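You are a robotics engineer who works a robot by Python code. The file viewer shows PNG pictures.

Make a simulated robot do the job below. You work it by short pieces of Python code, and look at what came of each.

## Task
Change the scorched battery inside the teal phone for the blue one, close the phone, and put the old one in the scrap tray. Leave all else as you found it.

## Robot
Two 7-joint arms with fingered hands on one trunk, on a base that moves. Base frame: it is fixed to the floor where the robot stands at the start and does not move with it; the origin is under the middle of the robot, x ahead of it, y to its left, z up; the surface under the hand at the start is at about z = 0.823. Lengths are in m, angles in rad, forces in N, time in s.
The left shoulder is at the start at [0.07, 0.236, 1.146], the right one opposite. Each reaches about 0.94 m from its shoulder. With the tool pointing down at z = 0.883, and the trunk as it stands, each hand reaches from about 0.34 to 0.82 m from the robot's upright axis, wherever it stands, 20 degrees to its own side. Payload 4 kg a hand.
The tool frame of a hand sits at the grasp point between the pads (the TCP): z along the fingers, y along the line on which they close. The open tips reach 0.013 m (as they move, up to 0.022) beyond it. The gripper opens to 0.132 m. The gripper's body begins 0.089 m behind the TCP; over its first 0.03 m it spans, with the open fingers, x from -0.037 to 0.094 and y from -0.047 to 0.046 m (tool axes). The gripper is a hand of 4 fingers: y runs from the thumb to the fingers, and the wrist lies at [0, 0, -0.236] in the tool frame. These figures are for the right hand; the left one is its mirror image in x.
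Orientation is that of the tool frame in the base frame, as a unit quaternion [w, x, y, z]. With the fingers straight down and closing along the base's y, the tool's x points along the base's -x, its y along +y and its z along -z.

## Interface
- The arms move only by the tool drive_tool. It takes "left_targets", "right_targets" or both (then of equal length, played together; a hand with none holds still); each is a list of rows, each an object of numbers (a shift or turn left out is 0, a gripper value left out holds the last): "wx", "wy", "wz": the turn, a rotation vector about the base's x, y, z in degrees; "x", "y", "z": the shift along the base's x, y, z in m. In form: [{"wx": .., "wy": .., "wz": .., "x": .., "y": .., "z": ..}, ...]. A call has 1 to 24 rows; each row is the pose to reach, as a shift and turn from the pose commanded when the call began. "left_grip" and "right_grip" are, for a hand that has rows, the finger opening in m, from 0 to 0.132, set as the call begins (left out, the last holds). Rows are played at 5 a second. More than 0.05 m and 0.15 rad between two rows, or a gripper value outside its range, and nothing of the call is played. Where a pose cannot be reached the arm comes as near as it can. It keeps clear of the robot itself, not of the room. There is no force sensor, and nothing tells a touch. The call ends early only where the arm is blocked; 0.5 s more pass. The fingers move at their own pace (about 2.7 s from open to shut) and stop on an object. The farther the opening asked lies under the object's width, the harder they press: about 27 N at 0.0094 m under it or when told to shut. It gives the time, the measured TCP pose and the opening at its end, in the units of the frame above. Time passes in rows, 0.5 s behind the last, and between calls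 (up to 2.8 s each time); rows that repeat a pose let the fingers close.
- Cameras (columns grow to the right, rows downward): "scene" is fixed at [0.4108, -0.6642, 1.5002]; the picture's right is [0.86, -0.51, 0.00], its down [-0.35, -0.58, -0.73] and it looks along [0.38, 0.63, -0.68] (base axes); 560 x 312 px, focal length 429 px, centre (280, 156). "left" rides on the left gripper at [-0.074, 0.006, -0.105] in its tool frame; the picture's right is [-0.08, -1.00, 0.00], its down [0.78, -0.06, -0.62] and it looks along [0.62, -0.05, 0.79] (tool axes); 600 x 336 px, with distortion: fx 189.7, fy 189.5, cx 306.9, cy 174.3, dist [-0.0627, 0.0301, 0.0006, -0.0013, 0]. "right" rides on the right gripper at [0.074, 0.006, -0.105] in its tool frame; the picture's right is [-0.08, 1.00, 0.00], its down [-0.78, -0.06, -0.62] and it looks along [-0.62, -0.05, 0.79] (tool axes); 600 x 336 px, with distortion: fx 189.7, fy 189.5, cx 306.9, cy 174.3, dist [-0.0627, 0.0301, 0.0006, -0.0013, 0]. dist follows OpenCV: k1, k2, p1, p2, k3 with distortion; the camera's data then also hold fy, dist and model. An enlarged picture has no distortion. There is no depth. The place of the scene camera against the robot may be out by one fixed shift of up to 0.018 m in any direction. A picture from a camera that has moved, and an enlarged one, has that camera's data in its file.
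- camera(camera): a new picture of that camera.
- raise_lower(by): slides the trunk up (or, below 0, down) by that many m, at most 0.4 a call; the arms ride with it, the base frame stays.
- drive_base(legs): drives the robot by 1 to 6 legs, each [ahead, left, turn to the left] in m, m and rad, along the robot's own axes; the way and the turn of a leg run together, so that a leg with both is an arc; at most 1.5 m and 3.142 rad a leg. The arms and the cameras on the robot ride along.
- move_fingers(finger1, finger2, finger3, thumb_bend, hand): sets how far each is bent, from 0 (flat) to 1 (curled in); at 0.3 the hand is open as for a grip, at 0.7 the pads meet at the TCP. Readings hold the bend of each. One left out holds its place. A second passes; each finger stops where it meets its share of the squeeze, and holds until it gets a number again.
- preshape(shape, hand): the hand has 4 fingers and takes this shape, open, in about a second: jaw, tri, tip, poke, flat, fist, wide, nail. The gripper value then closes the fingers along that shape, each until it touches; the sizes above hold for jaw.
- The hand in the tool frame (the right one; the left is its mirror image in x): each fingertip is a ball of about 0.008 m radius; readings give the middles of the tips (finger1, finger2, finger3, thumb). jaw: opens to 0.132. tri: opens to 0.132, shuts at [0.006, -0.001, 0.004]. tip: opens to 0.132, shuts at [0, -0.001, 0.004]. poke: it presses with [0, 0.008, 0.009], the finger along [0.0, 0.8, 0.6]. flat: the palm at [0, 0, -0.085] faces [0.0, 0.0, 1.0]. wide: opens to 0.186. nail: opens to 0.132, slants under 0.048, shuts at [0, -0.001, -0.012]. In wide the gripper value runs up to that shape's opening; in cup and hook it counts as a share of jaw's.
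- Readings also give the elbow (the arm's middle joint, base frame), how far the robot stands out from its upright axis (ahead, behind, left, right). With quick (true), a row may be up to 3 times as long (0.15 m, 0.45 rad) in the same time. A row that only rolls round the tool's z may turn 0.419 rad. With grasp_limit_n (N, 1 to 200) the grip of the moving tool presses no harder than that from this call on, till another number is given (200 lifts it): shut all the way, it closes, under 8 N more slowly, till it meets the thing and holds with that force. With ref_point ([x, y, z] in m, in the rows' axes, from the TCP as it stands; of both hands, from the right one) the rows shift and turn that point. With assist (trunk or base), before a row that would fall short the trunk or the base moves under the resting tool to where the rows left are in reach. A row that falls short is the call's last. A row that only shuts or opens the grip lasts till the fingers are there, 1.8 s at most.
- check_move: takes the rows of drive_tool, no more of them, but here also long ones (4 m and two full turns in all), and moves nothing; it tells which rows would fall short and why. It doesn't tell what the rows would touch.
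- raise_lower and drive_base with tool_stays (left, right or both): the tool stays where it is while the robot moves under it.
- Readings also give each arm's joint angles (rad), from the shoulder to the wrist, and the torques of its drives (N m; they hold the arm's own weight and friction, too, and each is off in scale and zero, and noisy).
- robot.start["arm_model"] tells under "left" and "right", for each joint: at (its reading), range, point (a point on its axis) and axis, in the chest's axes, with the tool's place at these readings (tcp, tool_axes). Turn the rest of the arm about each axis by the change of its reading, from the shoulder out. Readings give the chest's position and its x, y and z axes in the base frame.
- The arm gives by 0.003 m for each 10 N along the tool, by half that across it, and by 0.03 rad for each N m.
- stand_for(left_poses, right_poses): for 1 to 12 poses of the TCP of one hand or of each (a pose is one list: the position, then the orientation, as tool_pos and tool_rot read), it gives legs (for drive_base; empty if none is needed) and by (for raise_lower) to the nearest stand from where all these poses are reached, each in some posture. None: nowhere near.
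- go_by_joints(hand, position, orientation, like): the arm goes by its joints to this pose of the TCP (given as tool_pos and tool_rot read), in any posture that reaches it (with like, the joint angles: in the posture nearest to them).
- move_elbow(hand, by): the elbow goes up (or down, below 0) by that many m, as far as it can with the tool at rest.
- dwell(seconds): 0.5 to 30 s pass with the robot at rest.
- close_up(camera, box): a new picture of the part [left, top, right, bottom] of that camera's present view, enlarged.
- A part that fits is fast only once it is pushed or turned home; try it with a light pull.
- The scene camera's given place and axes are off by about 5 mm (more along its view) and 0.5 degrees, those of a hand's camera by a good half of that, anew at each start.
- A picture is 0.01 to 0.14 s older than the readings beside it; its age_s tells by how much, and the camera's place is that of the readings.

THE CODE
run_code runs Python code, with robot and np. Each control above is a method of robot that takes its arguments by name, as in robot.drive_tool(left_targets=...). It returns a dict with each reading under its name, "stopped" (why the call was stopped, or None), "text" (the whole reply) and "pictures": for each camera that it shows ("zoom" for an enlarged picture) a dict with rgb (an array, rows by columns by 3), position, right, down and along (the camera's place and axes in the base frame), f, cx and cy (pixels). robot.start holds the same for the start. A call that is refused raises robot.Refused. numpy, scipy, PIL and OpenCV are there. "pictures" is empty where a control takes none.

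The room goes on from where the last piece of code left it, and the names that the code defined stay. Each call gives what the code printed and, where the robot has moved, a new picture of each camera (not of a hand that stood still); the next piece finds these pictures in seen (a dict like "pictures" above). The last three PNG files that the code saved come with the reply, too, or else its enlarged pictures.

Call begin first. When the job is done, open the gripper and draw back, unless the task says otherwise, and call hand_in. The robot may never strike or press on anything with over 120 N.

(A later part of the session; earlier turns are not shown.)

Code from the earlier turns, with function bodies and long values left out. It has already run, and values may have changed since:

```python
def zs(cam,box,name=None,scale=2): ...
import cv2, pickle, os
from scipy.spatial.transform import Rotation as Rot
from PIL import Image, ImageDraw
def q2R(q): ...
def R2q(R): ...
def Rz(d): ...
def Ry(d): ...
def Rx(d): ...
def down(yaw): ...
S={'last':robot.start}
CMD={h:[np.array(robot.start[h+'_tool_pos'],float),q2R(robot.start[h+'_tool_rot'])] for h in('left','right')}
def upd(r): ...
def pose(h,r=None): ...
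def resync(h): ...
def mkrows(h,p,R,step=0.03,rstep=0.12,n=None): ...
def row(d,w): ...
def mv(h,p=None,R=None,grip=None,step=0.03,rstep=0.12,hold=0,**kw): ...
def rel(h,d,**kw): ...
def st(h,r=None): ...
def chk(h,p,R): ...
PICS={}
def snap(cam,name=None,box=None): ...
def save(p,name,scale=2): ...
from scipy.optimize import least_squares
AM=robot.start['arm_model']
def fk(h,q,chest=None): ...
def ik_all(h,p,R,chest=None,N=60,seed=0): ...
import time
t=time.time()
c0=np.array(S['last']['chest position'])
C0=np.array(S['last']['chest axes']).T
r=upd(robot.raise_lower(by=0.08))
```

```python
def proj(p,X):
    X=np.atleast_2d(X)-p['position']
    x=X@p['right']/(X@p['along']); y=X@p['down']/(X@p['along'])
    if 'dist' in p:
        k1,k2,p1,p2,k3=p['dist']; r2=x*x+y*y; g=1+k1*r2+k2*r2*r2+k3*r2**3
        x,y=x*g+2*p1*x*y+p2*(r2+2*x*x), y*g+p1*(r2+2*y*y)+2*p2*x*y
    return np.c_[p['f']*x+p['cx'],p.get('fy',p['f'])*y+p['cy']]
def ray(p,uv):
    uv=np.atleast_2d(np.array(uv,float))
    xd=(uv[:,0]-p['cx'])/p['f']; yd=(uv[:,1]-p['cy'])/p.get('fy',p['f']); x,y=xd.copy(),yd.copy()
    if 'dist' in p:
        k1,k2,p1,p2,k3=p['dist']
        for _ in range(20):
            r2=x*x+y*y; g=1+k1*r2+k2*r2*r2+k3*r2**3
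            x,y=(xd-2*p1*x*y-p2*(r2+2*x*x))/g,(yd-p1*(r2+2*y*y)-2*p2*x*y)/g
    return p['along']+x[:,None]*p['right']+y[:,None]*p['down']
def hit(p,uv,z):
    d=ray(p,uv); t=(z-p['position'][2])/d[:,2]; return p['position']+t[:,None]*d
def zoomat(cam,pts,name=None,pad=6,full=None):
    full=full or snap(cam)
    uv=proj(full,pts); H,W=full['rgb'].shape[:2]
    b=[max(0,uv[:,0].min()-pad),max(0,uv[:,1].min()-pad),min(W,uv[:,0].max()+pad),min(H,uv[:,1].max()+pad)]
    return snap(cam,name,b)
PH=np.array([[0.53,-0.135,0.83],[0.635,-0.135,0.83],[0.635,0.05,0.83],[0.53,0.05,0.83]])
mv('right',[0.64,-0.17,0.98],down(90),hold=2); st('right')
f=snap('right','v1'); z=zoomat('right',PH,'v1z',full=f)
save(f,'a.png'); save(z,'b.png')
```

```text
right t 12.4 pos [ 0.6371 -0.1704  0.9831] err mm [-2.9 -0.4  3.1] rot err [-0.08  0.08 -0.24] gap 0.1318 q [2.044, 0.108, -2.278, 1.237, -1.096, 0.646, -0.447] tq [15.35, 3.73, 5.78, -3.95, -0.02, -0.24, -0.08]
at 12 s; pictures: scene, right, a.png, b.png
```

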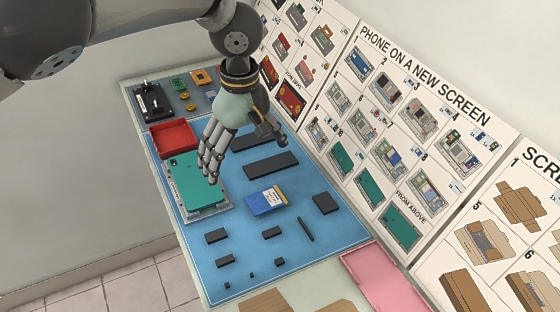

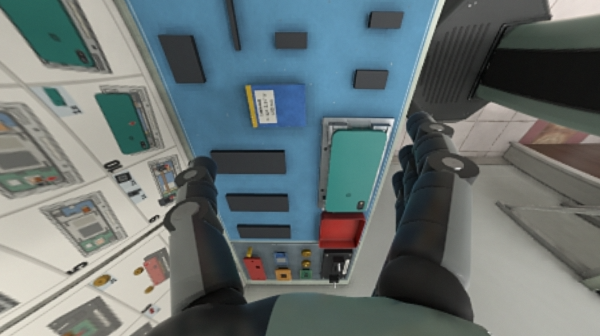

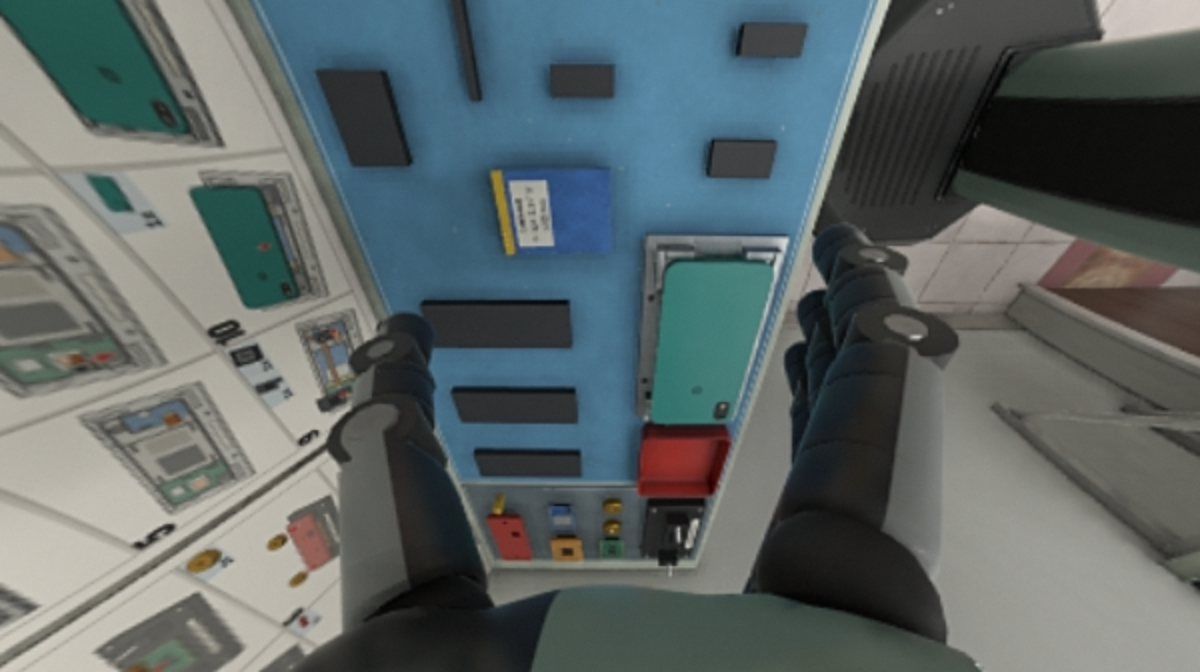

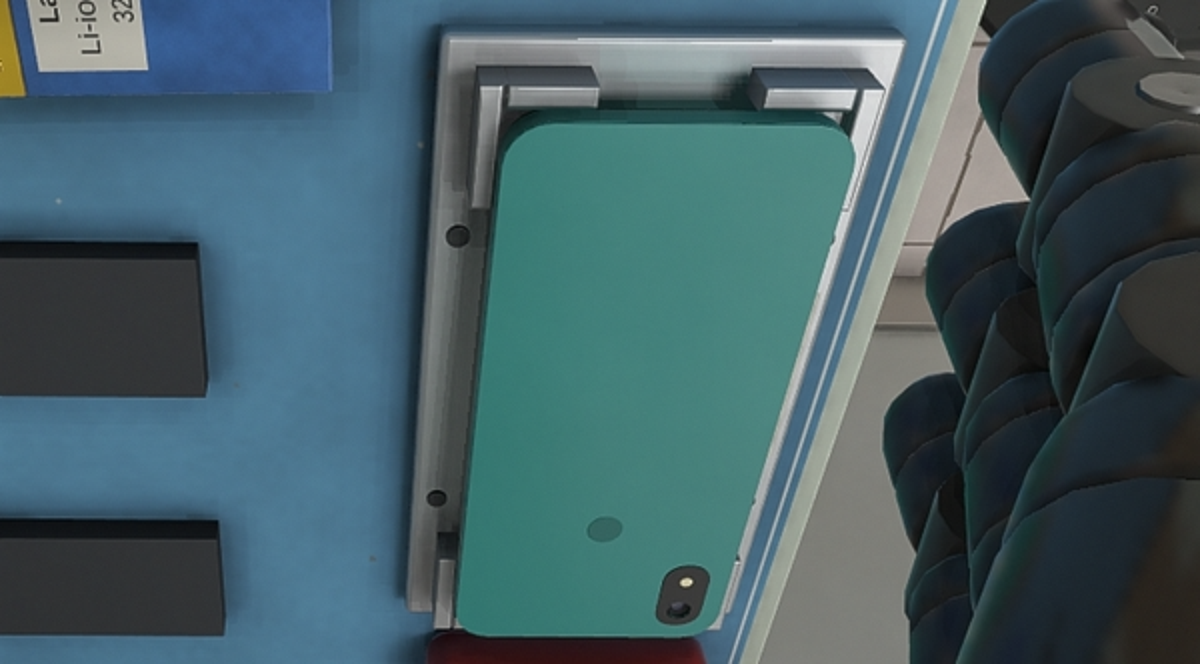

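```python
def mvc(h,p,R=None,n=1,**kw):
    "move, then take the measured pose as truth and correct"
    R=CMD[h][1].copy() if R is None else R
    r=mv(h,p,R,hold=2,**kw)
    if r.get('stopped'): return r
    for i in range(n):
        pm,Rm=pose(h)
        if np.linalg.norm(pm-p)<0.0004 and np.linalg.norm(Rot.from_matrix(Rm@R.T).as_rotvec())<0.004: break
        resync(h); r=mv(h,p,R,hold=2)
    return r
AREA=np.array([[0.53,-0.21,0.83],[0.72,-0.21,0.83],[0.72,0.05,0.83],[0.53,0.05,0.83]])
views={'v2':([0.58,-0.10,0.96],down(90)),'v3':([0.57,-0.12,0.96],down(45)),'v4':([0.55,-0.07,0.96],down(0)),
       'v5':([0.63,-0.12,0.96],down(135)),'v6':([0.65,-0.08,0.96],down(180))}
for k,(p,R) in views.items():
    r=mvc('right',np.array(p),R); st('right'); print(r['right_elbow'])
    if r.get('stopped'): break
    f=snap('right',k); z=zoomat('right',PH,k+'z',full=f); zoomat('right',AREA,k+'w',full=f)
save(PICS['v2z'],'a.png');save(PICS['v4z'],'b.png');save(PICS['v6z'],'c.png')
```

```text
right t 14.5 pos [ 0.5795 -0.0986  0.9616] err mm [-0.5  1.4  1.6] rot err [ 0.32 -0.16  0.16] gap 0.1318 q [2.016, 0.075, -2.136, 1.419, -1.103, 0.511, -0.234] tq [14.3, 3.46, 6.81, -3.22, 0.07, -0.28, 0.02]
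[0.3931, -0.3156, 1.3615]
right t 17.1 pos [ 0.5704 -0.1188  0.9586] err mm [ 0.4  1.2 -1.4] rot err [-0.15  0.06 -0.23] gap 0.1318 q [1.936, 0.169, -1.993, 1.456, -1.258, 0.393, 0.49] tq [15.13, 4.21, 8.29, -2.48, 0.09, -0.34, 0.02]
[0.4016, -0.3473, 1.339]
right t 19.9 pos [ 0.5496 -0.0683  0.9624] err mm [-0.4  1.7  2.4] rot err [-0.11 -0.11  0.  ] gap 0.1318 q [1.96, 0.063, -1.995, 1.457, -1.218, 0.426, 1.389] tq [14.28, 4.12, 7.76, -2.8, 0.12, -0.09, 0.13]
[0.3988, -0.3129, 1.3494]
right t 25.4 pos [ 0.6302 -0.1197  0.9584] err mm [ 0.2  0.3 -1.6] rot err [-0.03 -0.36  0.23] gap 0.1318 q [1.986, 0.012, -2.25, 1.197, -1.073, 0.616, -1.157] tq [14.66, 4.11, 5.26, -4.37, 0.13, -0.13, 0.03]
[0.3975, -0.297, 1.3505]
right t 28.1 pos [ 0.6514 -0.0782  0.9605] err mm [1.4 1.8 0.5] rot err [ 0.46 -0.11 -0.11] gap 0.1318 q [1.932, -0.14, -2.29, 0.953, -1.101, 0.724, -2.0] tq [15.77, 6.07, 4.26, -4.91, 0.06, -0.19, -0.01]
[0.3967, -0.2447, 1.3302]
at 28 s; pictures: scene, right, a.png, b.png, c.png
```

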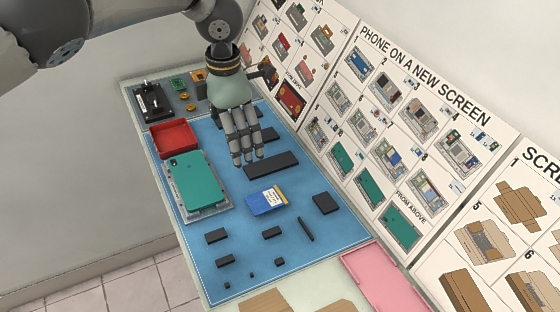

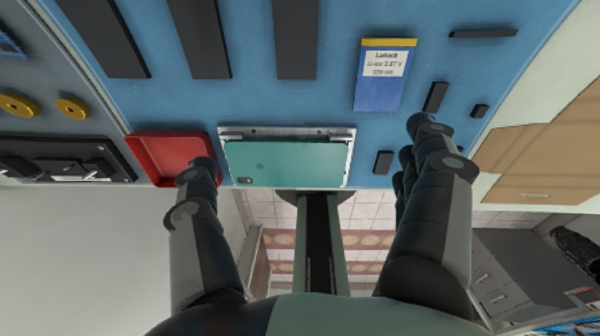

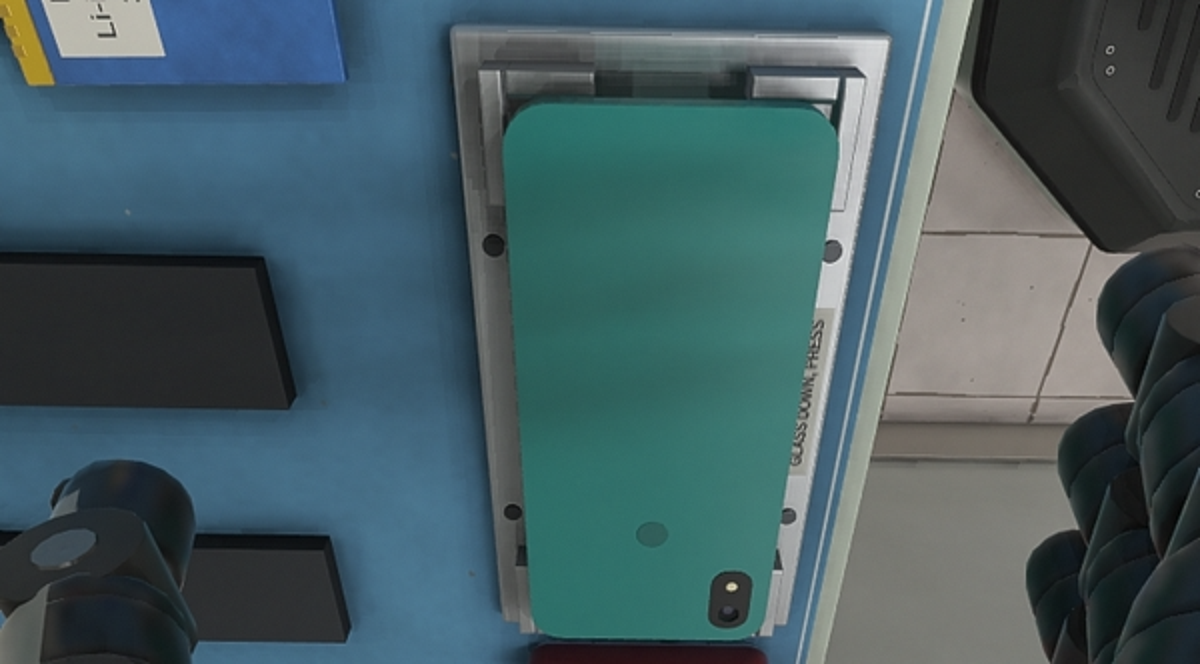

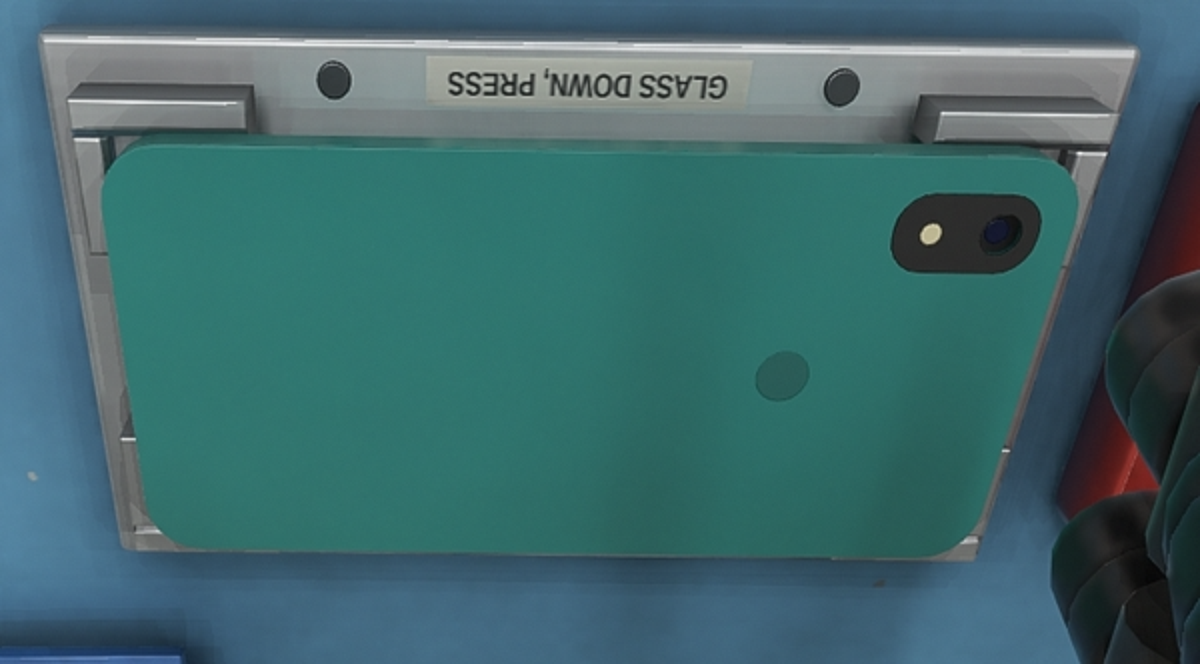

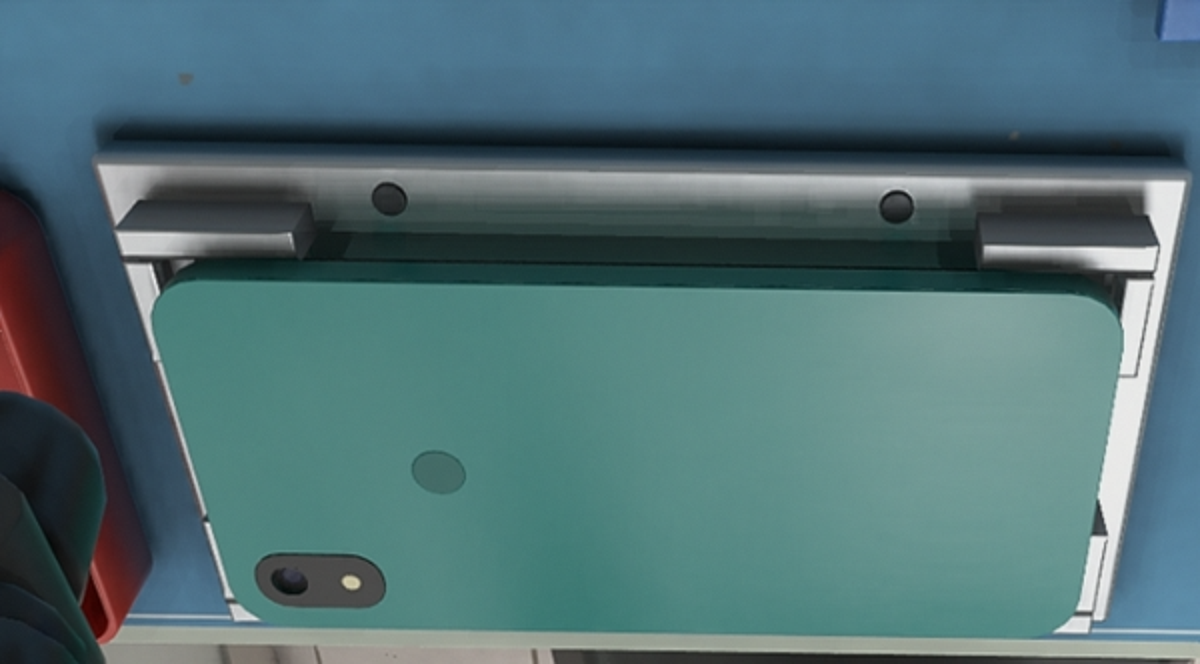

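```python
views={'v7':([0.63,-0.05,0.94],Ry(25)@down(180)),'v8':([0.58,-0.06,0.96],Rx(-25)@down(90)),'v9':([0.58,-0.15,0.93],Rx(22)@down(90))}
for k,(p,R) in views.items():
    c=chk('right',np.array(p),R)
    if 'every row' not in c['text']: continue
    r=mv('right',np.array(p),R,hold=3); st('right'); print(r['right_elbow'])
    if r.get('stopped'): break
    f=snap('right',k); z=zoomat('right',PH,k+'z',full=f); zoomat('right',AREA,k+'w',full=f)
for k,n in zip(['v7z','v8z','v9z'],'abc'):
    if k in PICS: save(PICS[k],n+'.png')
```

```text
right hand would fall short: row 2, 3 (row 2: joint 3 at its end (1 is at the shoulder); short by 0.013 m and 0.14 rad; the last pose is in reach with the trunk moved by -0.05 m; with assist the robot looks for a place from which the rows are in reach)
right fingertips at the last pose, as now bent (base frame): [[0.649, -0.124, 0.925], [0.628, -0.124, 0.935], [0.608, -0.124, 0.944], [0.629, 0.025, 0.936]]
right hand would fall short: row 9, 10, 11 (row 9: the arm would meet the robot's body; short by 0.004 m and 0.105 rad; the last pose is in reach with the trunk moved by 0.15 m; with assist the robot looks for a place from which the rows are in reach)
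right fingertips at the last pose, as now bent (base frame): [[0.507, -0.083, 0.965], [0.507, -0.062, 0.955], [0.507, -0.041, 0.945], [0.656, -0.061, 0.956]]
every row is in reach
right fingertips at the last pose, as now bent (base frame): [[0.507, -0.169, 0.916], [0.507, -0.148, 0.924], [0.507, -0.126, 0.933], [0.656, -0.148, 0.926]]
right t 31.8 pos [ 0.5796 -0.1498  0.9294] err mm [-0.4  0.2 -0.6] rot err [-0.24 -0.25  0.03] gap 0.1318 q [1.651, 0.564, -1.705, 1.571, -1.145, 0.258, -0.511] tq [14.31, 0.79, 9.51, 0.3, 0.7, 0.06, -0.09]
[0.3758, -0.4765, 1.2521]
at 32 s; pictures: scene, right, c.png
```

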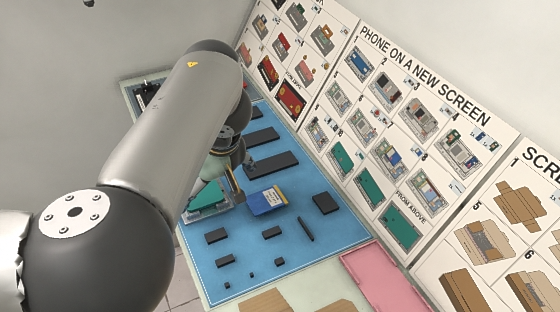

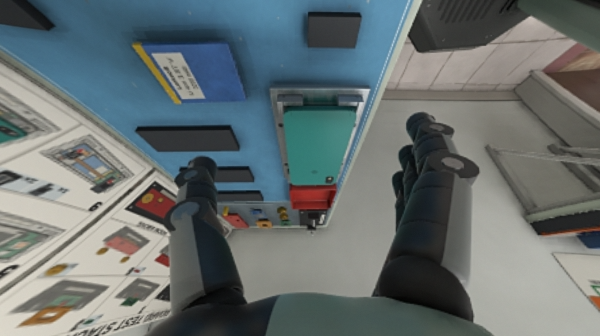

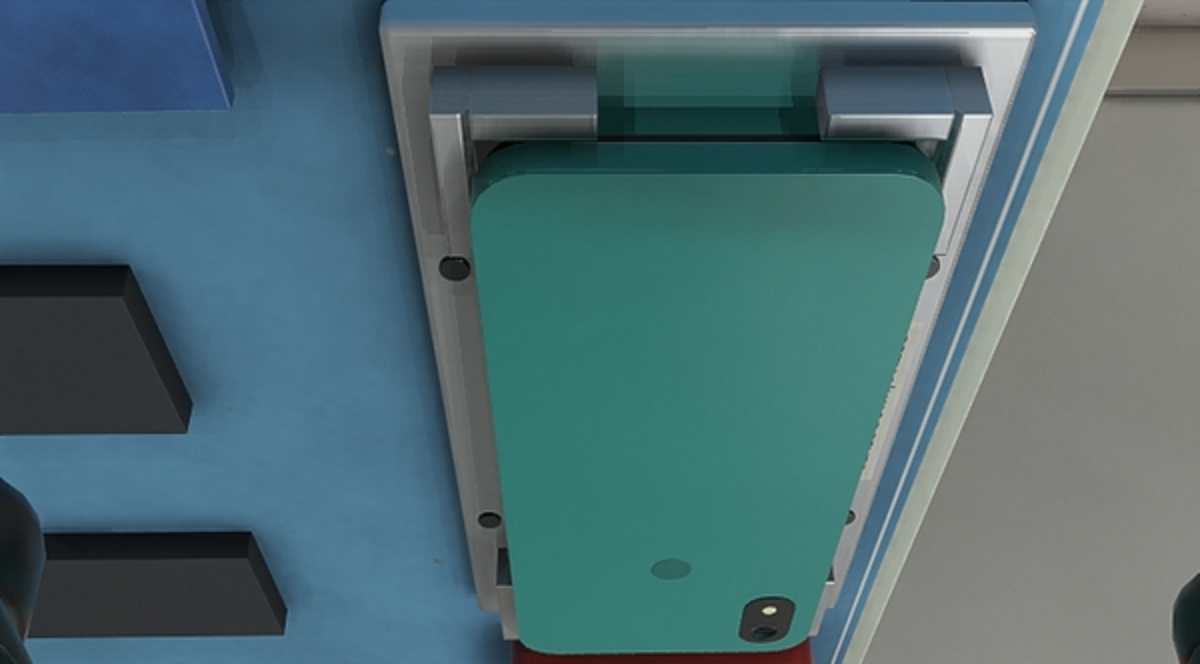

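```python
views={'v7':([0.57,-0.09,0.95],Ry(-22)@down(90)),'v8':([0.53,-0.05,0.94],Ry(-25)@down(0)),'v10':([0.58,-0.06,0.95],Rx(-12)@down(90))}
for k,(p,R) in views.items():
    c=chk('right',np.array(p),R)
    if 'every row' not in c['text']: continue
    r=mv('right',np.array(p),R,hold=3); st('right'); print(r['right_elbow'])
    if r.get('stopped'): break
    f=snap('right',k); z=zoomat('right',PH,k+'z',full=f); zoomat('right',AREA,k+'w',full=f)
for k,n in zip(['v7z','v8z','v10z'],'abc'):
    if k in PICS: save(PICS[k],n+'.png')
```

```text
every row is in reach
right fingertips at the last pose, as now bent (base frame): [[0.504, -0.113, 0.917], [0.504, -0.09, 0.917], [0.504, -0.067, 0.917], [0.641, -0.089, 0.974]]
right t 33.8 pos [ 0.5696 -0.0894  0.9512] err mm [-0.4  0.6  1.2] rot err [-0.33 -0.51  0.02] gap 0.1318 q [1.864, 0.204, -1.868, 1.77, -1.283, -0.161, -0.012] tq [13.21, 3.2, 8.08, -0.94, 0.1, -0.6, -0.08]
[0.4062, -0.358, 1.3173]
every row is in reach
right fingertips at the last pose, as now bent (base frame): [[0.512, 0.024, 0.925], [0.533, 0.024, 0.935], [0.554, 0.024, 0.944], [0.532, -0.125, 0.936]]
right t 37.3 pos [ 0.5288 -0.049   0.9396] err mm [-1.2  1.  -0.4] rot err [-0.5   0.29  0.12] gap 0.1318 q [1.932, 0.056, -1.946, 1.85, -1.23, -0.173, 1.777] tq [12.3, 3.91, 7.83, -1.74, -0.12, -0.6, 0.11]
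[0.4023, -0.3064, 1.3375]
every row is in reach
right fingertips at the last pose, as now bent (base frame): [[0.507, -0.083, 0.949], [0.507, -0.061, 0.944], [0.507, -0.038, 0.939], [0.656, -0.06, 0.946]]
right t 40.7 pos [ 0.582  -0.0605  0.9499] err mm [ 2.  -0.5 -0.1] rot err [-0.34 -0.64  0.07] gap 0.1318 q [2.014, -0.279, -2.306, 1.138, -1.19, 0.682, -0.244] tq [13.89, 6.75, 4.39, -4.54, -0.33, -0.31, 0.03]
[0.3753, -0.1951, 1.3471]
at 41 s; pictures: scene, right, a.png, b.png, c.png
```

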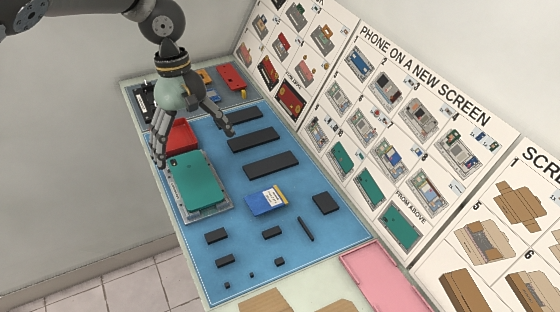

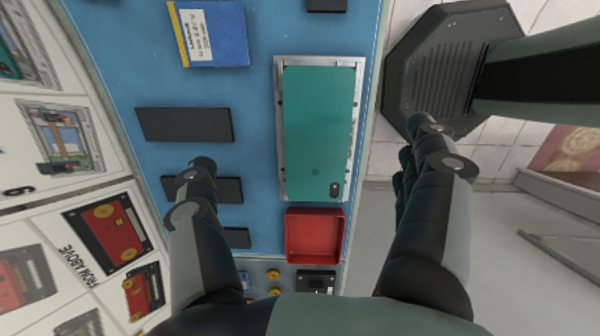

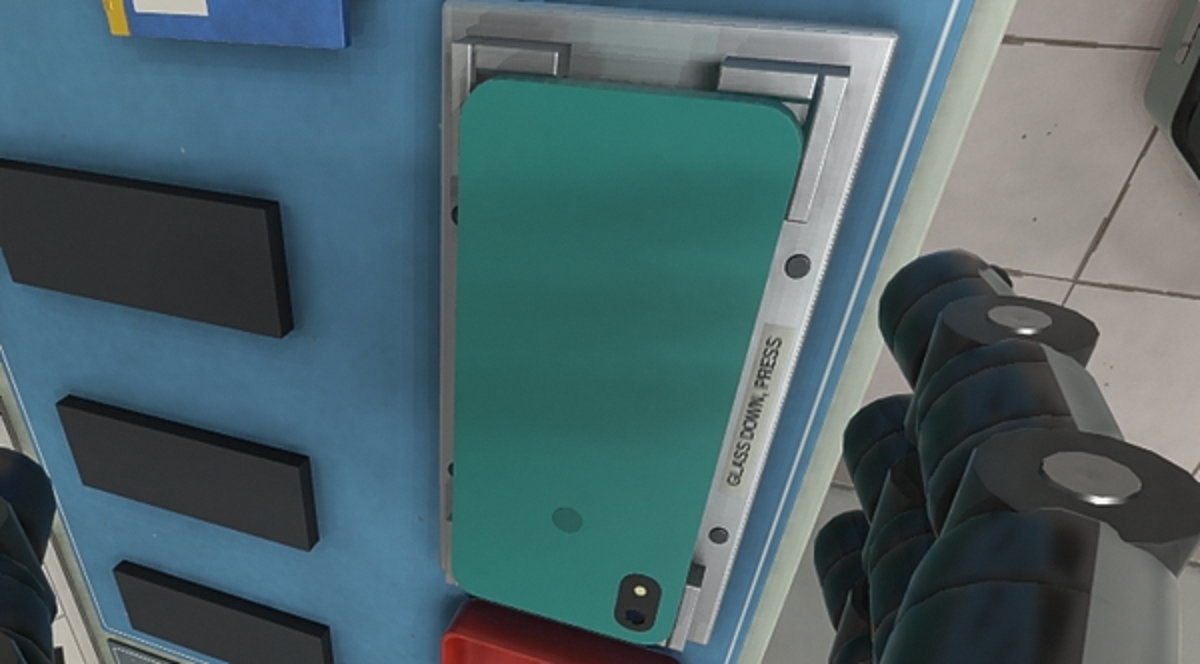

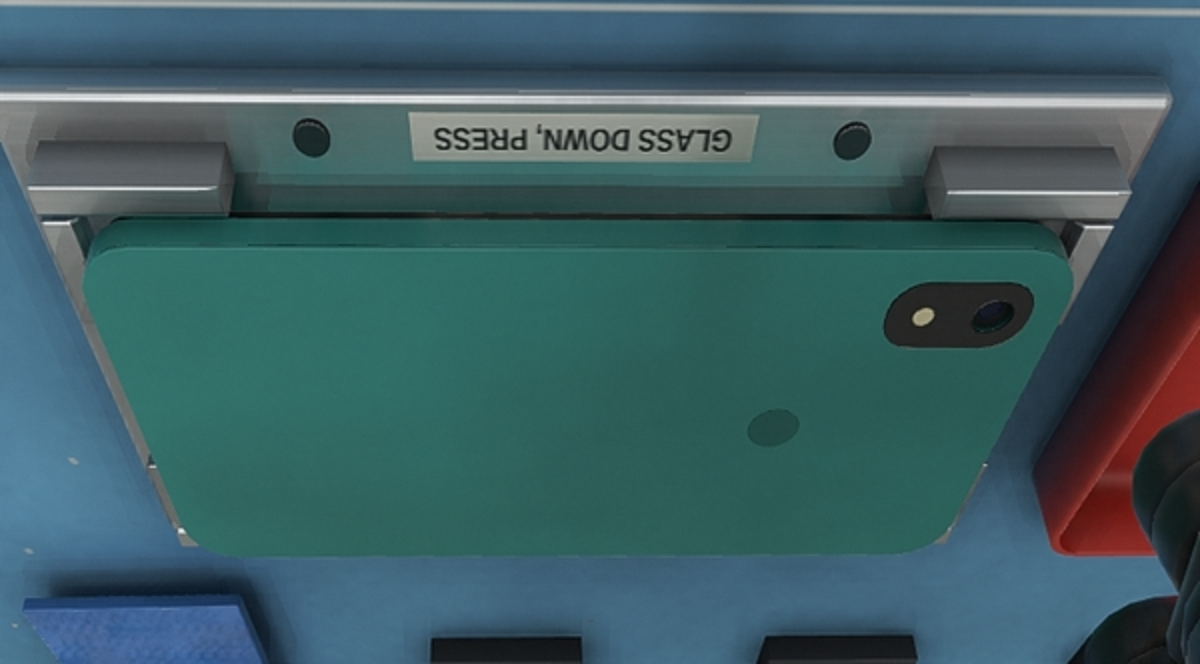

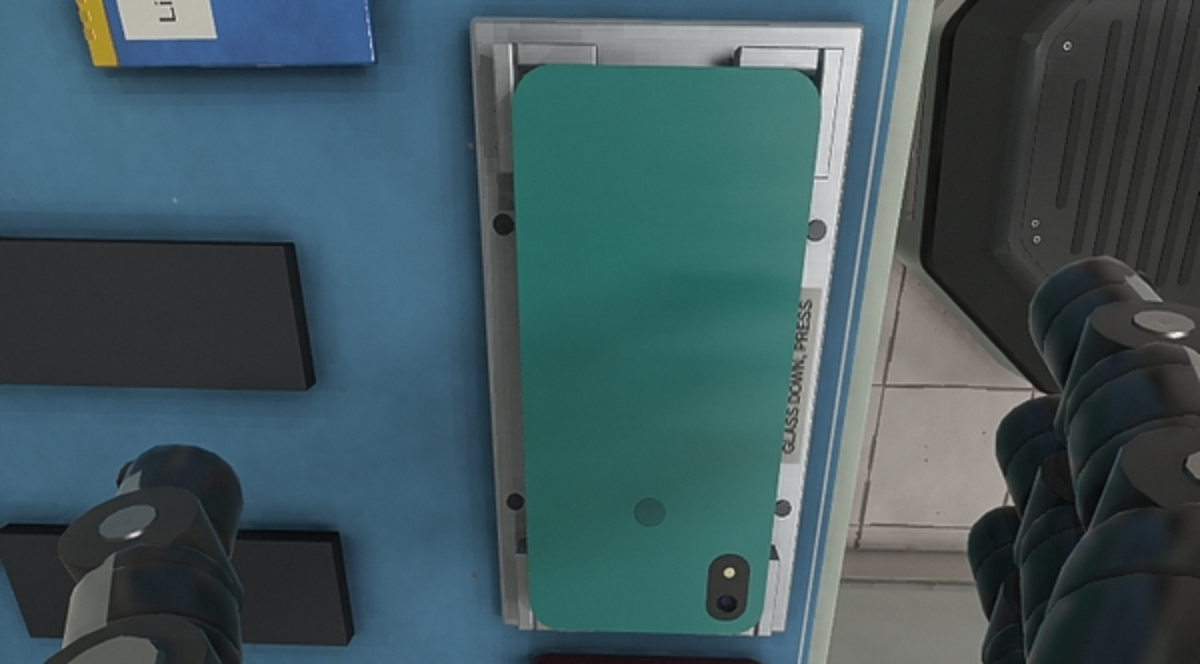

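```python
save(PICS['v3z'],'a.png');save(PICS['v5z'],'b.png');save(PICS['v1w'] if 'v1w' in PICS else PICS['v2w'],'c.png')
for k in PICS:
    p=PICS[k]; P,R=p['tool']
    if k.endswith('z'): print(k,R.T@(p['position']-P),R.T@p['along'],R.T@p['right'],p['f'],p['rgb'].shape,p['age_s'])
```

```text
v1z [ 0.0745  0.005  -0.1042] [-0.6155 -0.0479  0.7868] [-0.0778  0.997  -0.0001] 600.2 (332, 600, 3) 0.119
v2z [ 0.0738  0.0056 -0.104 ] [-0.6148 -0.0459  0.7873] [-0.0759  0.9971 -0.0012] 446.3 (332, 600, 3) 0.092
v3z [ 0.0751  0.0048 -0.1053] [-0.6151 -0.049   0.787 ] [-0.0762  0.9971  0.0026] 429.8 (332, 600, 3) 0.1
v4z [ 0.0729  0.0042 -0.1026] [-0.6133 -0.0472  0.7884] [-0.0757  0.9971  0.0009] 627.7 (332, 600, 3) 0.109
v5z [ 0.0754  0.0044 -0.1046] [-0.6149 -0.0475  0.7871] [-0.0787  0.9969 -0.0014] 475.5 (332, 600, 3) 0.092
v6z [ 0.074   0.0067 -0.1043] [-0.6159 -0.0458  0.7865] [-0.0752  0.9972 -0.0008] 731.1 (332, 600, 3) 0.1
v9z [ 0.0774  0.0052 -0.1052] [-0.6154 -0.0457  0.7868] [-0.0763  0.997  -0.0019] 606.4 (332, 600, 3) 0.111
v7z [ 0.0751  0.0049 -0.1045] [-0.6161 -0.0464  0.7862] [-0.078   0.9969 -0.0021] 407.6 (332, 600, 3) 0.1
v8z [ 0.0737  0.0043 -0.1046] [-0.6144 -0.0503  0.7874] [-0.079   0.9968  0.0021] 546.0 (332, 600, 3) 0.111
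v10z [ 0.0737  0.0063 -0.1049] [-0.6133 -0.0436  0.7886] [-0.075   0.9972 -0.0031] 389.5 (332, 600, 3) 0.105
at 41 s; pictures: a.png, b.png, c.png
```

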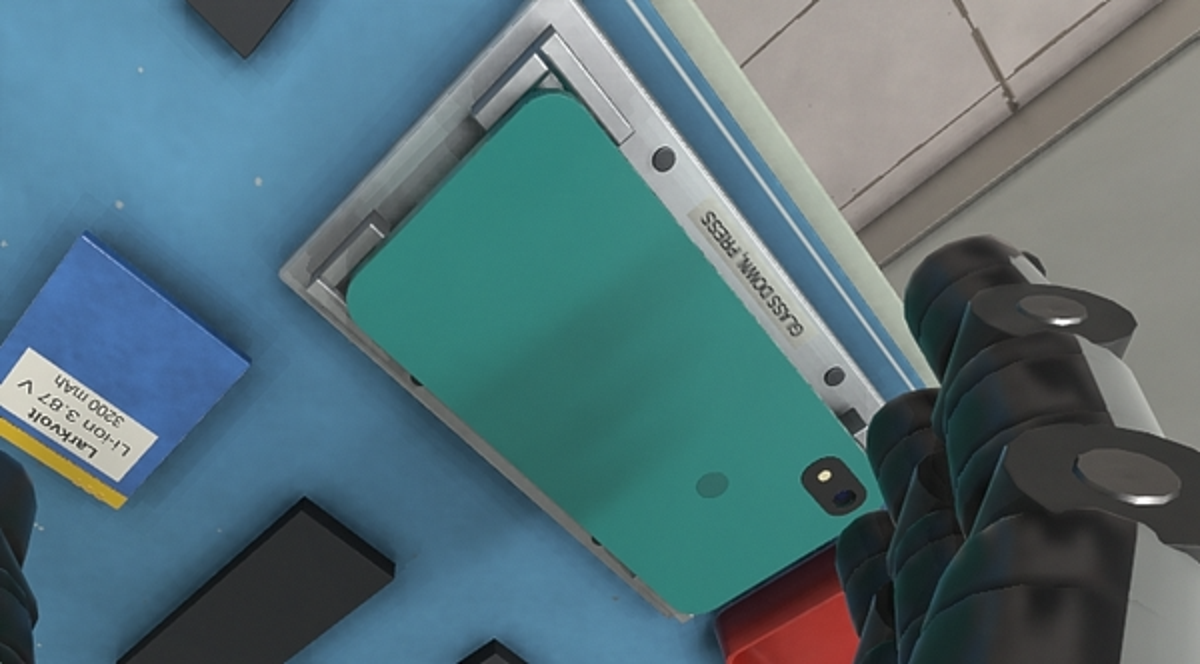

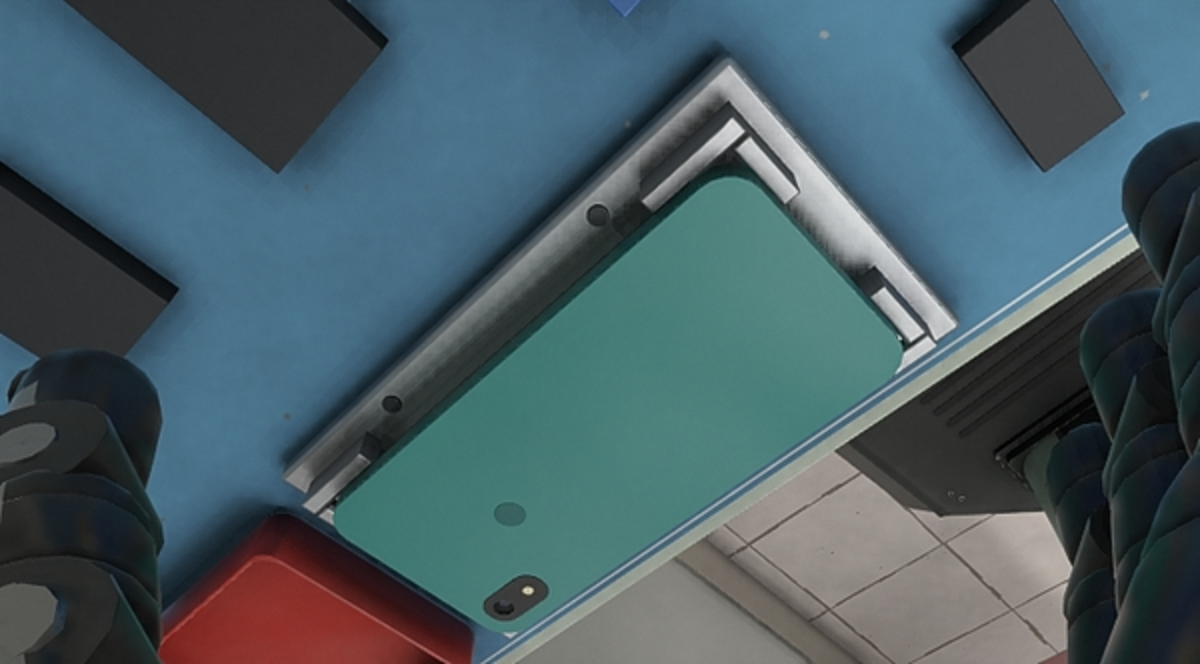

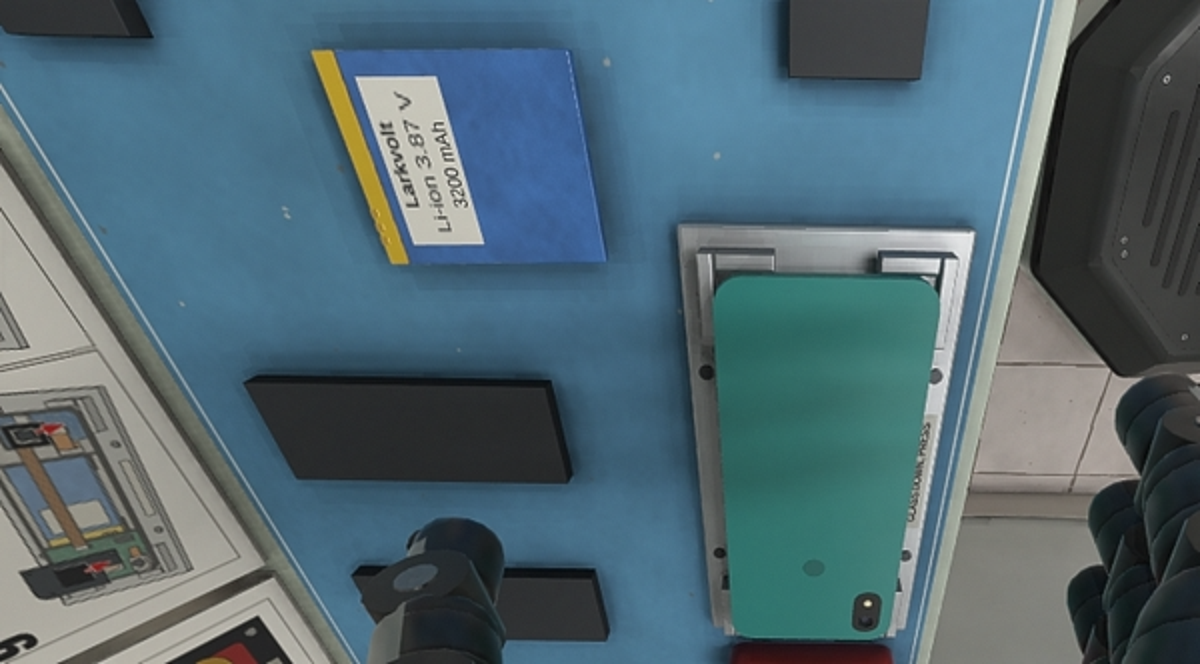

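```python
OBS={
'v1z':dict(sFa=(457,236),sFb=(436,498),fp=(604,529),fl=(686,582),k1=(58,201),k2=(372,558),k3=(420,145)),
'v2z':dict(sFa=(493,245),sNa=(832,251),sFb=(513,512),sNb=(788,516),fp=(652,534),fl=(732,587),k1=(128,212),k2=(471,573)),
'v3z':dict(sNa=(664,159),sNb=(834,376),fp=(712,485),fl=(824,476),k4=(258,182),k5=(119,205),k1=(219,530),k2=(615,599)),
'v4z':dict(sNa=(334,80),sNb=(841,87),fp=(782,376),fl=(931,234),k4=(32,477),k2=(879,583)),
'v5z':dict(sFa=(598,215),sFb=(392,404),fp=(509,514),fl=(527,591),k4=(824,35),k2=(287,416),k3=(628,124)),
'v6z':dict(sFb=(389,199),sFa=(897,206),fp=(438,472),fl=(351,582),k2=(186,78),k3=(1015,135)),
'v7z':dict(sNa=(797,266),sNb=(718,536),fp=(567,520),fl=(639,591),k1=(183,150),k2=(420,519)),
'v8z':dict(sNa=(312,138),sNb=(852,141),fp=(773,427),fl=(923,317),k4=(73,461),k5=(28,551)),
'v9z':dict(sFa=(454,268),sFb=(489,520),fp=(671,569),fl=(769,610),k3=(391,152),k2=(437,562)),
'v10z':dict(sFa=(503,224),sNa=(816,230),sFb=(515,501),sNb=(783,508),fp=(650,512),fl=(729,573),k1=(175,200),k2=(475,575),k3=(471,146)),
'v2w':dict(sFa=(707,372),sNa=(935,376),sFb=(720,553),sNb=(906,555),fp=(813,568),fl=(867,604),k4=(716,156),k5=(607,62),k1=(459,350)),
}
def camRT(p): 
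    R=np.c_[p['right'],p['down'],p['along']]; u,s,vt=np.linalg.svd(R); return u@vt,np.array(p['position'])
# nominal mount
Ms=[];Ts=[]
for k in OBS:
    R,t=camRT(PICS[k]); P,Rt=PICS[k]['tool']; Ms.append(Rt.T@R); Ts.append(Rt.T@(t-P))
MR=Rot.from_matrix(Ms).mean().as_matrix(); MT=np.mean(Ts,0); print(MR,MT,np.std(Ts,0))
names=sorted({n for o in OBS.values() for n in o})
def tri(rs):
    A=np.zeros((3,3));b=np.zeros(3)
    for o,d in rs:
        d=d/np.linalg.norm(d); M=np.eye(3)-np.outer(d,d); A+=M;b+=M@o
    return np.linalg.solve(A,b)
X0={n:tri([(PICS[k]['position'],ray(PICS[k],np.array(o[n])/2)[0]) for k,o in OBS.items() if n in o]) for n in names}
def ba(src,free=False,sp=0.0008,sr=0.002):
    keys=list(OBS)
    def res(x):
        dR=Rot.from_rotvec(x[:3]).as_matrix(); dt=x[3:6]; X=x[6:6+3*len(names)].reshape(-1,3); e=[]
        ex=x[6+3*len(names):].reshape(-1,6)
        for i,k in enumerate(keys):
            p=PICS[k]
            if src=='cam': R,t=camRT(p)
            else: P,Rt=p['tool']; R=Rt@MR; t=P+Rt@MT
            if free:
                P=t-R@MR.T@MT; Q=Rot.from_rotvec(ex[i,3:]).as_matrix(); R=Q@R; t=P+ex[i,:3]+Q@(t-P)
                e+=list(ex[i,:3]/sp*0.4)+list(ex[i,3:]/sr*0.4)
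            t=t+R@dt; R=R@dR
            for n,uv in OBS[k].items():
                c=R.T@(X[names.index(n)]-t); e+=[p['f']*c[0]/c[2]+p['cx']-uv[0]/2,p['f']*c[1]/c[2]+p['cy']-uv[1]/2]
        e+=list(x[:3]/0.005*0.4)+list(x[3:6]/0.003*0.4)
        return np.array(e)
    x0=np.r_[np.zeros(6),np.concatenate([X0[n] for n in names]),np.zeros(6*len(keys) if free else 0)]
    s=least_squares(res,x0,x_scale=1e-3)
    print(src,free,'rms',np.sqrt(np.mean(s.fun**2)),'rot deg',np.degrees(s.x[:3]),'t mm',s.x[3:6]*1e3)
    return s
for src in('cam','tool'):
    for free in(False,True):
        s=ba(src,free)
        X=s.x[6:6+3*len(names)].reshape(-1,3)
        if free:
            print(np.round(s.x[6+3*len(names):].reshape(-1,6)*1e3,1))
        for n,x in zip(names,X): print(n,x,end='; ')
        print()
```

```text
[[-0.0767 -0.7849 -0.6149]
 [ 0.9971 -0.0607 -0.0468]
 [-0.0006 -0.6167  0.7872]] [ 0.0745  0.0052 -0.1044] [0.0012 0.0008 0.0007]
cam False rms 0.9610834200585755 rot deg [ 0.1045  0.1178 -0.4136] t mm [ 0.7906  0.4376 -3.5771]
fl [0.5505 0.0153 0.8499]; fp [ 0.5752 -0.0073  0.8492]; k1 [ 0.7119 -0.1058  0.8233]; k2 [0.6413 0.0281 0.8211]; k3 [ 0.6214 -0.1146  0.8209]; k4 [ 0.6006 -0.1626  0.8219]; k5 [ 0.6297 -0.1883  0.8242]; sFa [ 0.6134 -0.0931  0.8295]; sFb [ 0.6206 -0.0043  0.8294]; sNa [ 0.5231 -0.0859  0.8318]; sNb [0.5303 0.0019 0.8317]; 
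cam True rms 0.17466211698935558 rot deg [-0.008   0.1196 -0.1524] t mm [ 0.32   -0.7347 -1.9109]
[[ 0.  -0.6 -0.5 -0.2  0.   0.2]
 [ 0.2 -0.8  0.  -0.1 -0.5 -0.2]
 [ 0.5  0.5 -0.3  0.4  0.8 -0.2]
 [-0.4 -0.2  1.2  0.3 -0.2 -0.4]
 [-1.   0.   0.6  0.4  0.4  0.7]
 [-0.1 -0.2 -0.7  0.3  0.4  0.3]
 [-0.5  0.2 -0.4 -1.2 -0.4  0.5]
 [-0.3  0.6 -0.6 -0.2 -0.4  2.1]
 [ 0.6  1.1  0.4  0.2  0.4 -1.3]
 [ 0.8  0.4  0.1  0.5 -0.3 -1. ]
 [ 0.2 -0.9  0.2 -0.7 -0.3 -0.4]]
fl [0.5513 0.0154 0.8489]; fp [ 0.5758 -0.0074  0.8483]; k1 [ 0.7124 -0.106   0.8209]; k2 [0.6417 0.027  0.8212]; k3 [ 0.6215 -0.1145  0.8213]; k4 [ 0.6001 -0.1622  0.8216]; k5 [ 0.6304 -0.1881  0.8216]; sFa [ 0.6136 -0.0933  0.8298]; sFb [ 0.6212 -0.0053  0.8297]; sNa [ 0.5236 -0.0856  0.8302]; sNb [0.5311 0.0023 0.83  ]; 
tool False rms 0.841316793088035 rot deg [-0.2096 -0.0932 -0.1865] t mm [ 1.4352  0.2781 -0.6899]
fl [0.5518 0.0158 0.8516]; fp [ 0.576  -0.0067  0.8511]; k1 [ 0.7115 -0.1044  0.8237]; k2 [0.6413 0.0272 0.8245]; k3 [ 0.6209 -0.1127  0.8243]; k4 [ 0.6    -0.1601  0.8248]; k5 [ 0.6296 -0.1855  0.825 ]; sFa [ 0.6132 -0.0918  0.8327]; sFb [ 0.6209 -0.0045  0.8326]; sNa [ 0.5246 -0.084   0.8324]; sNb [0.5323 0.0031 0.8323]; 
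tool True rms 0.14985485875407528 rot deg [-0.0545 -0.0139 -0.1211] t mm [ 0.9514  0.8794 -1.1002]
[[-0.1  0.2 -0.5  0.1  0.  -0.6]
 [-0.2 -0.1 -0.2  0.2 -0.2  0.5]
 [ 0.1  0.1  0.7  0.  -0.   0.9]
 [-0.2 -0.1 -0.5  0.2  0.3  0.5]
 [ 0.6  0.6  0.8  0.5 -0.6 -1.5]
 [-0.1 -0.6 -0.7  0.1  0.1  0.9]
 [ 0.2  0.   0.1 -0.7 -0.4 -0.6]
 [ 0.1  0.1 -0.2 -0.5 -0.7  0.4]
 [ 0.6 -0.4  0.1 -0.   0.4 -0.6]
 [-0.8  0.4  0.6  0.4  1.1 -0.6]
 [-0.2 -0.1 -0.1 -0.2 -0.   0.4]]
fl [0.5518 0.016  0.8512]; fp [ 0.5761 -0.0066  0.8507]; k1 [ 0.7115 -0.1047  0.8236]; k2 [0.6415 0.0273 0.824 ]; k3 [ 0.6213 -0.1129  0.824 ]; k4 [ 0.6    -0.1602  0.8243]; k5 [ 0.63   -0.186   0.8243]; sFa [ 0.6135 -0.0919  0.8324]; sFb [ 0.6211 -0.0047  0.8324]; sNa [ 0.5242 -0.0841  0.8326]; sNb [0.5319 0.0031 0.8324];
at 41 s; pictures: none, as the robot has not moved
```

```python
def avgpose(p):
    "nominal camera pose: mean of picture's place and tool reading"
    R,t=camRT(p); P,Rt=p['tool']; R2=Rt@MR; t2=P+Rt@MT
    return Rot.from_matrix([R,R2]).mean().as_matrix(),(t+t2)/2
MT=np.array([0.0742,0.0056,-0.1046])
keys=list(OBS)
def ba2():
    def res(x):
        dR=Rot.from_rotvec(x[:3]).as_matrix(); dt=x[3:6]; X=x[6:6+3*len(names)].reshape(-1,3); e=[]
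        ex=x[6+3*len(names):].reshape(-1,6)
        for i,k in enumerate(keys):
            p=PICS[k]; R,t=avgpose(p)
            P=t-R@MR.T@MT; Q=Rot.from_rotvec(ex[i,3:]).as_matrix(); R=Q@R; t=P+ex[i,:3]+Q@(t-P)
            e+=list(ex[i,:3]/0.0005*0.3)+list(ex[i,3:]/0.0015*0.3)
            t=t+R@dt; R=R@dR
            for n,uv in OBS[k].items():
                c=R.T@(X[names.index(n)]-t); e+=[p['f']*c[0]/c[2]+p['cx']-uv[0]/2,p['f']*c[1]/c[2]+p['cy']-uv[1]/2]
        e+=list(x[:3]/0.005*0.3)+list(x[3:6]/0.003*0.3)
        for g in(['k1','k2','k3','k4','k5'],['sFa','sFb','sNa','sNb']):
            z=np.array([X[names.index(n),2] for n in g]); e+=list((z-z.mean())/0.00005*0.3)
        return np.array(e)
    x0=np.r_[np.zeros(6),np.concatenate([X0[n] for n in names]),np.zeros(6*len(keys))]
    s=least_squares(res,x0,x_scale=1e-3)
    cov=np.linalg.inv(s.jac.T@s.jac)*0.09
    print('rms',np.sqrt(np.mean(s.fun**2)),'rot deg',np.degrees(s.x[:3]),'t mm',s.x[3:6]*1e3,'sd',np.sqrt(np.diag(cov))[:9]*1e3)
    return s
s=ba2()
MAP={n:x for n,x in zip(names,s.x[6:6+3*len(names)].reshape(-1,3))}
DR=Rot.from_rotvec(s.x[:3]).as_matrix(); DT=s.x[3:6]; EX=s.x[6+3*len(names):].reshape(-1,6)
print(MAP); print(np.round(EX*1e3,1))
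CR=MR@DR; CT=MT+MR@DT; print('camera in tool',CT,CR)
def setcam(p,R,t):
    q=dict(p); q['position']=t; q['right'],q['down'],q['along']=R[:,0],R[:,1],R[:,2]; return q
def cal(p,ex=None):
    R,t=avgpose(p)
    if ex is not None:
        P=t-R@MR.T@MT; Q=Rot.from_rotvec(ex[3:]).as_matrix(); R=Q@R; t=P+ex[:3]+Q@(t-P)
    return setcam(p,R@DR,t+R@DT)
CP={}
for i,k in enumerate(keys):
    if k.endswith('z'):
        b=k[:-1]; CP[k]=cal(PICS[k],EX[i]); R,t=camRT(CP[k])
        for sfx in('','w'):
            if b+sfx in PICS: CP[b+sfx]=setcam(PICS[b+sfx],R,t)
u=(MAP['sFb']-MAP['sFa']+MAP['sNb']-MAP['sNa']); u[2]=0; u/=np.linalg.norm(u)
v=(MAP['sFa']-MAP['sNa']+MAP['sFb']-MAP['sNb']); 
PYAW=(np.degrees(np.arctan2(u[1],u[0]))+np.degrees(np.arctan2(v[1],v[0]))+90)/2; print(np.degrees(np.arctan2(u[1],u[0])),np.degrees(np.arctan2(v[1],v[0]))+90)
PC=np.mean([MAP[n] for n in['sFa','sFb','sNa','sNb']],0); PC[2]=0; print(PC,PYAW)
PR=Rz(PYAW)
def W(u,v,z): return PC+PR@np.array([u,v,0])*1e-3+np.array([0,0,z])   # u,v mm in phone frame (u to camera end, v to robot)
def Pf(X):
    a=(np.atleast_2d(X)-PC)@PR; a[:,:2]*=1e3; return a if np.ndim(X)>1 else a[0]
def ortho(p,z,ur=(-100,100),vr=(-55,55),sc=6,grid=10,c=None,yaw=None):
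    c=PC if c is None else np.array([c[0],c[1],0]); Rr=PR if yaw is None else Rz(yaw)
    U,V=np.meshgrid(np.arange(ur[0]*sc,ur[1]*sc)/sc+.5/sc,np.arange(vr[1]*sc,vr[0]*sc,-1)/sc-.5/sc)
    X=c+(np.c_[U.ravel(),V.ravel(),0*U.ravel()]*1e-3)@Rr.T+[0,0,z]
    uv=(proj(p,X)-0.5).astype(np.float32).reshape(U.shape+(2,))
    im=Image.fromarray(cv2.remap(p['rgb'],uv[...,0],uv[...,1],cv2.INTER_CUBIC)); d=ImageDraw.Draw(im,'RGBA')
    if grid:
        for a in range(int(np.ceil(ur[0]/grid))*grid,ur[1],grid):
            x=(a-ur[0])*sc; d.line([x,0,x,im.height],fill=(255,255,0,60)); d.text((x+2,2),str(a),fill=(255,255,0,255))
        for a in range(int(np.ceil(vr[0]/grid))*grid,vr[1],grid):
            y=(vr[1]-a)*sc; d.line([0,y,im.width,y],fill=(255,255,0,60)); d.text((2,y+2),str(a),fill=(255,255,0,255))
    return im
zc=(MAP['fp'][2]+MAP['fl'][2])/2
ortho(CP['v4z'],zc).save('a.png'); ortho(CP['v6z'],zc).save('b.png')
ortho(CP['v1'],0.833,ur=(-160,160),vr=(-130,130),sc=3,grid=20,c=(0.66,-0.08),yaw=0).save('c.png')
```

```text
rms 0.14867053384508958 rot deg [-0.0633  0.0382 -0.1322] t mm [ 0.4785 -0.134  -2.1292] sd [1.0568 2.0401 2.1953 0.483  0.6304 1.3007 0.4326 0.5127 0.8151]
{'fl': array([0.5514, 0.0159, 0.8501]), 'fp': array([ 0.5759, -0.0068,  0.8495]), 'k1': array([ 0.712 , -0.1056,  0.8227]), 'k2': array([0.6417, 0.0273, 0.8227]), 'k3': array([ 0.6214, -0.1138,  0.8227]), 'k4': array([ 0.6001, -0.1614,  0.8227]), 'k5': array([ 0.6304, -0.1874,  0.8227]), 'sFa': array([ 0.6136, -0.0927,  0.8311]), 'sFb': array([ 0.6212, -0.0049,  0.8311]), 'sNa': array([ 0.5238, -0.0848,  0.8311]), 'sNb': array([0.5314, 0.0029, 0.8311])}
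[[ 0.  -0.3 -0.5 -0.2 -0.2 -0.1]
 [ 0.  -0.4 -0.1  0.  -0.5  0.3]
 [ 0.3  0.2  0.2  0.4  0.1  0.2]
 [-0.3 -0.1  0.3  0.6  0.  -0.3]
 [-0.2  0.3  0.6  0.7 -0.1 -0.2]
 [-0.1 -0.4 -0.7 -0.   0.2  0.7]
 [-0.1  0.1 -0.  -1.1 -0.6  0. ]
 [-0.1  0.3 -0.4  0.4 -0.5  1. ]
 [ 0.5  0.4  0.2  0.1  0.  -0.9]
 [-0.   0.4  0.3  0.6  0.3 -1. ]
 [-0.  -0.5  0.1 -0.6 -0.2  0.1]]
camera in tool [ 0.0756  0.0062 -0.1062] [[-0.0745 -0.7844 -0.6158]
 [ 0.9972 -0.0584 -0.0462]
 [ 0.0003 -0.6175  0.7865]]
85.03995222541991 84.9915496393598
[ 0.5725 -0.0449  0.    ] 85.01575093238986
at 41 s; pictures: a.png, b.png, c.png
```

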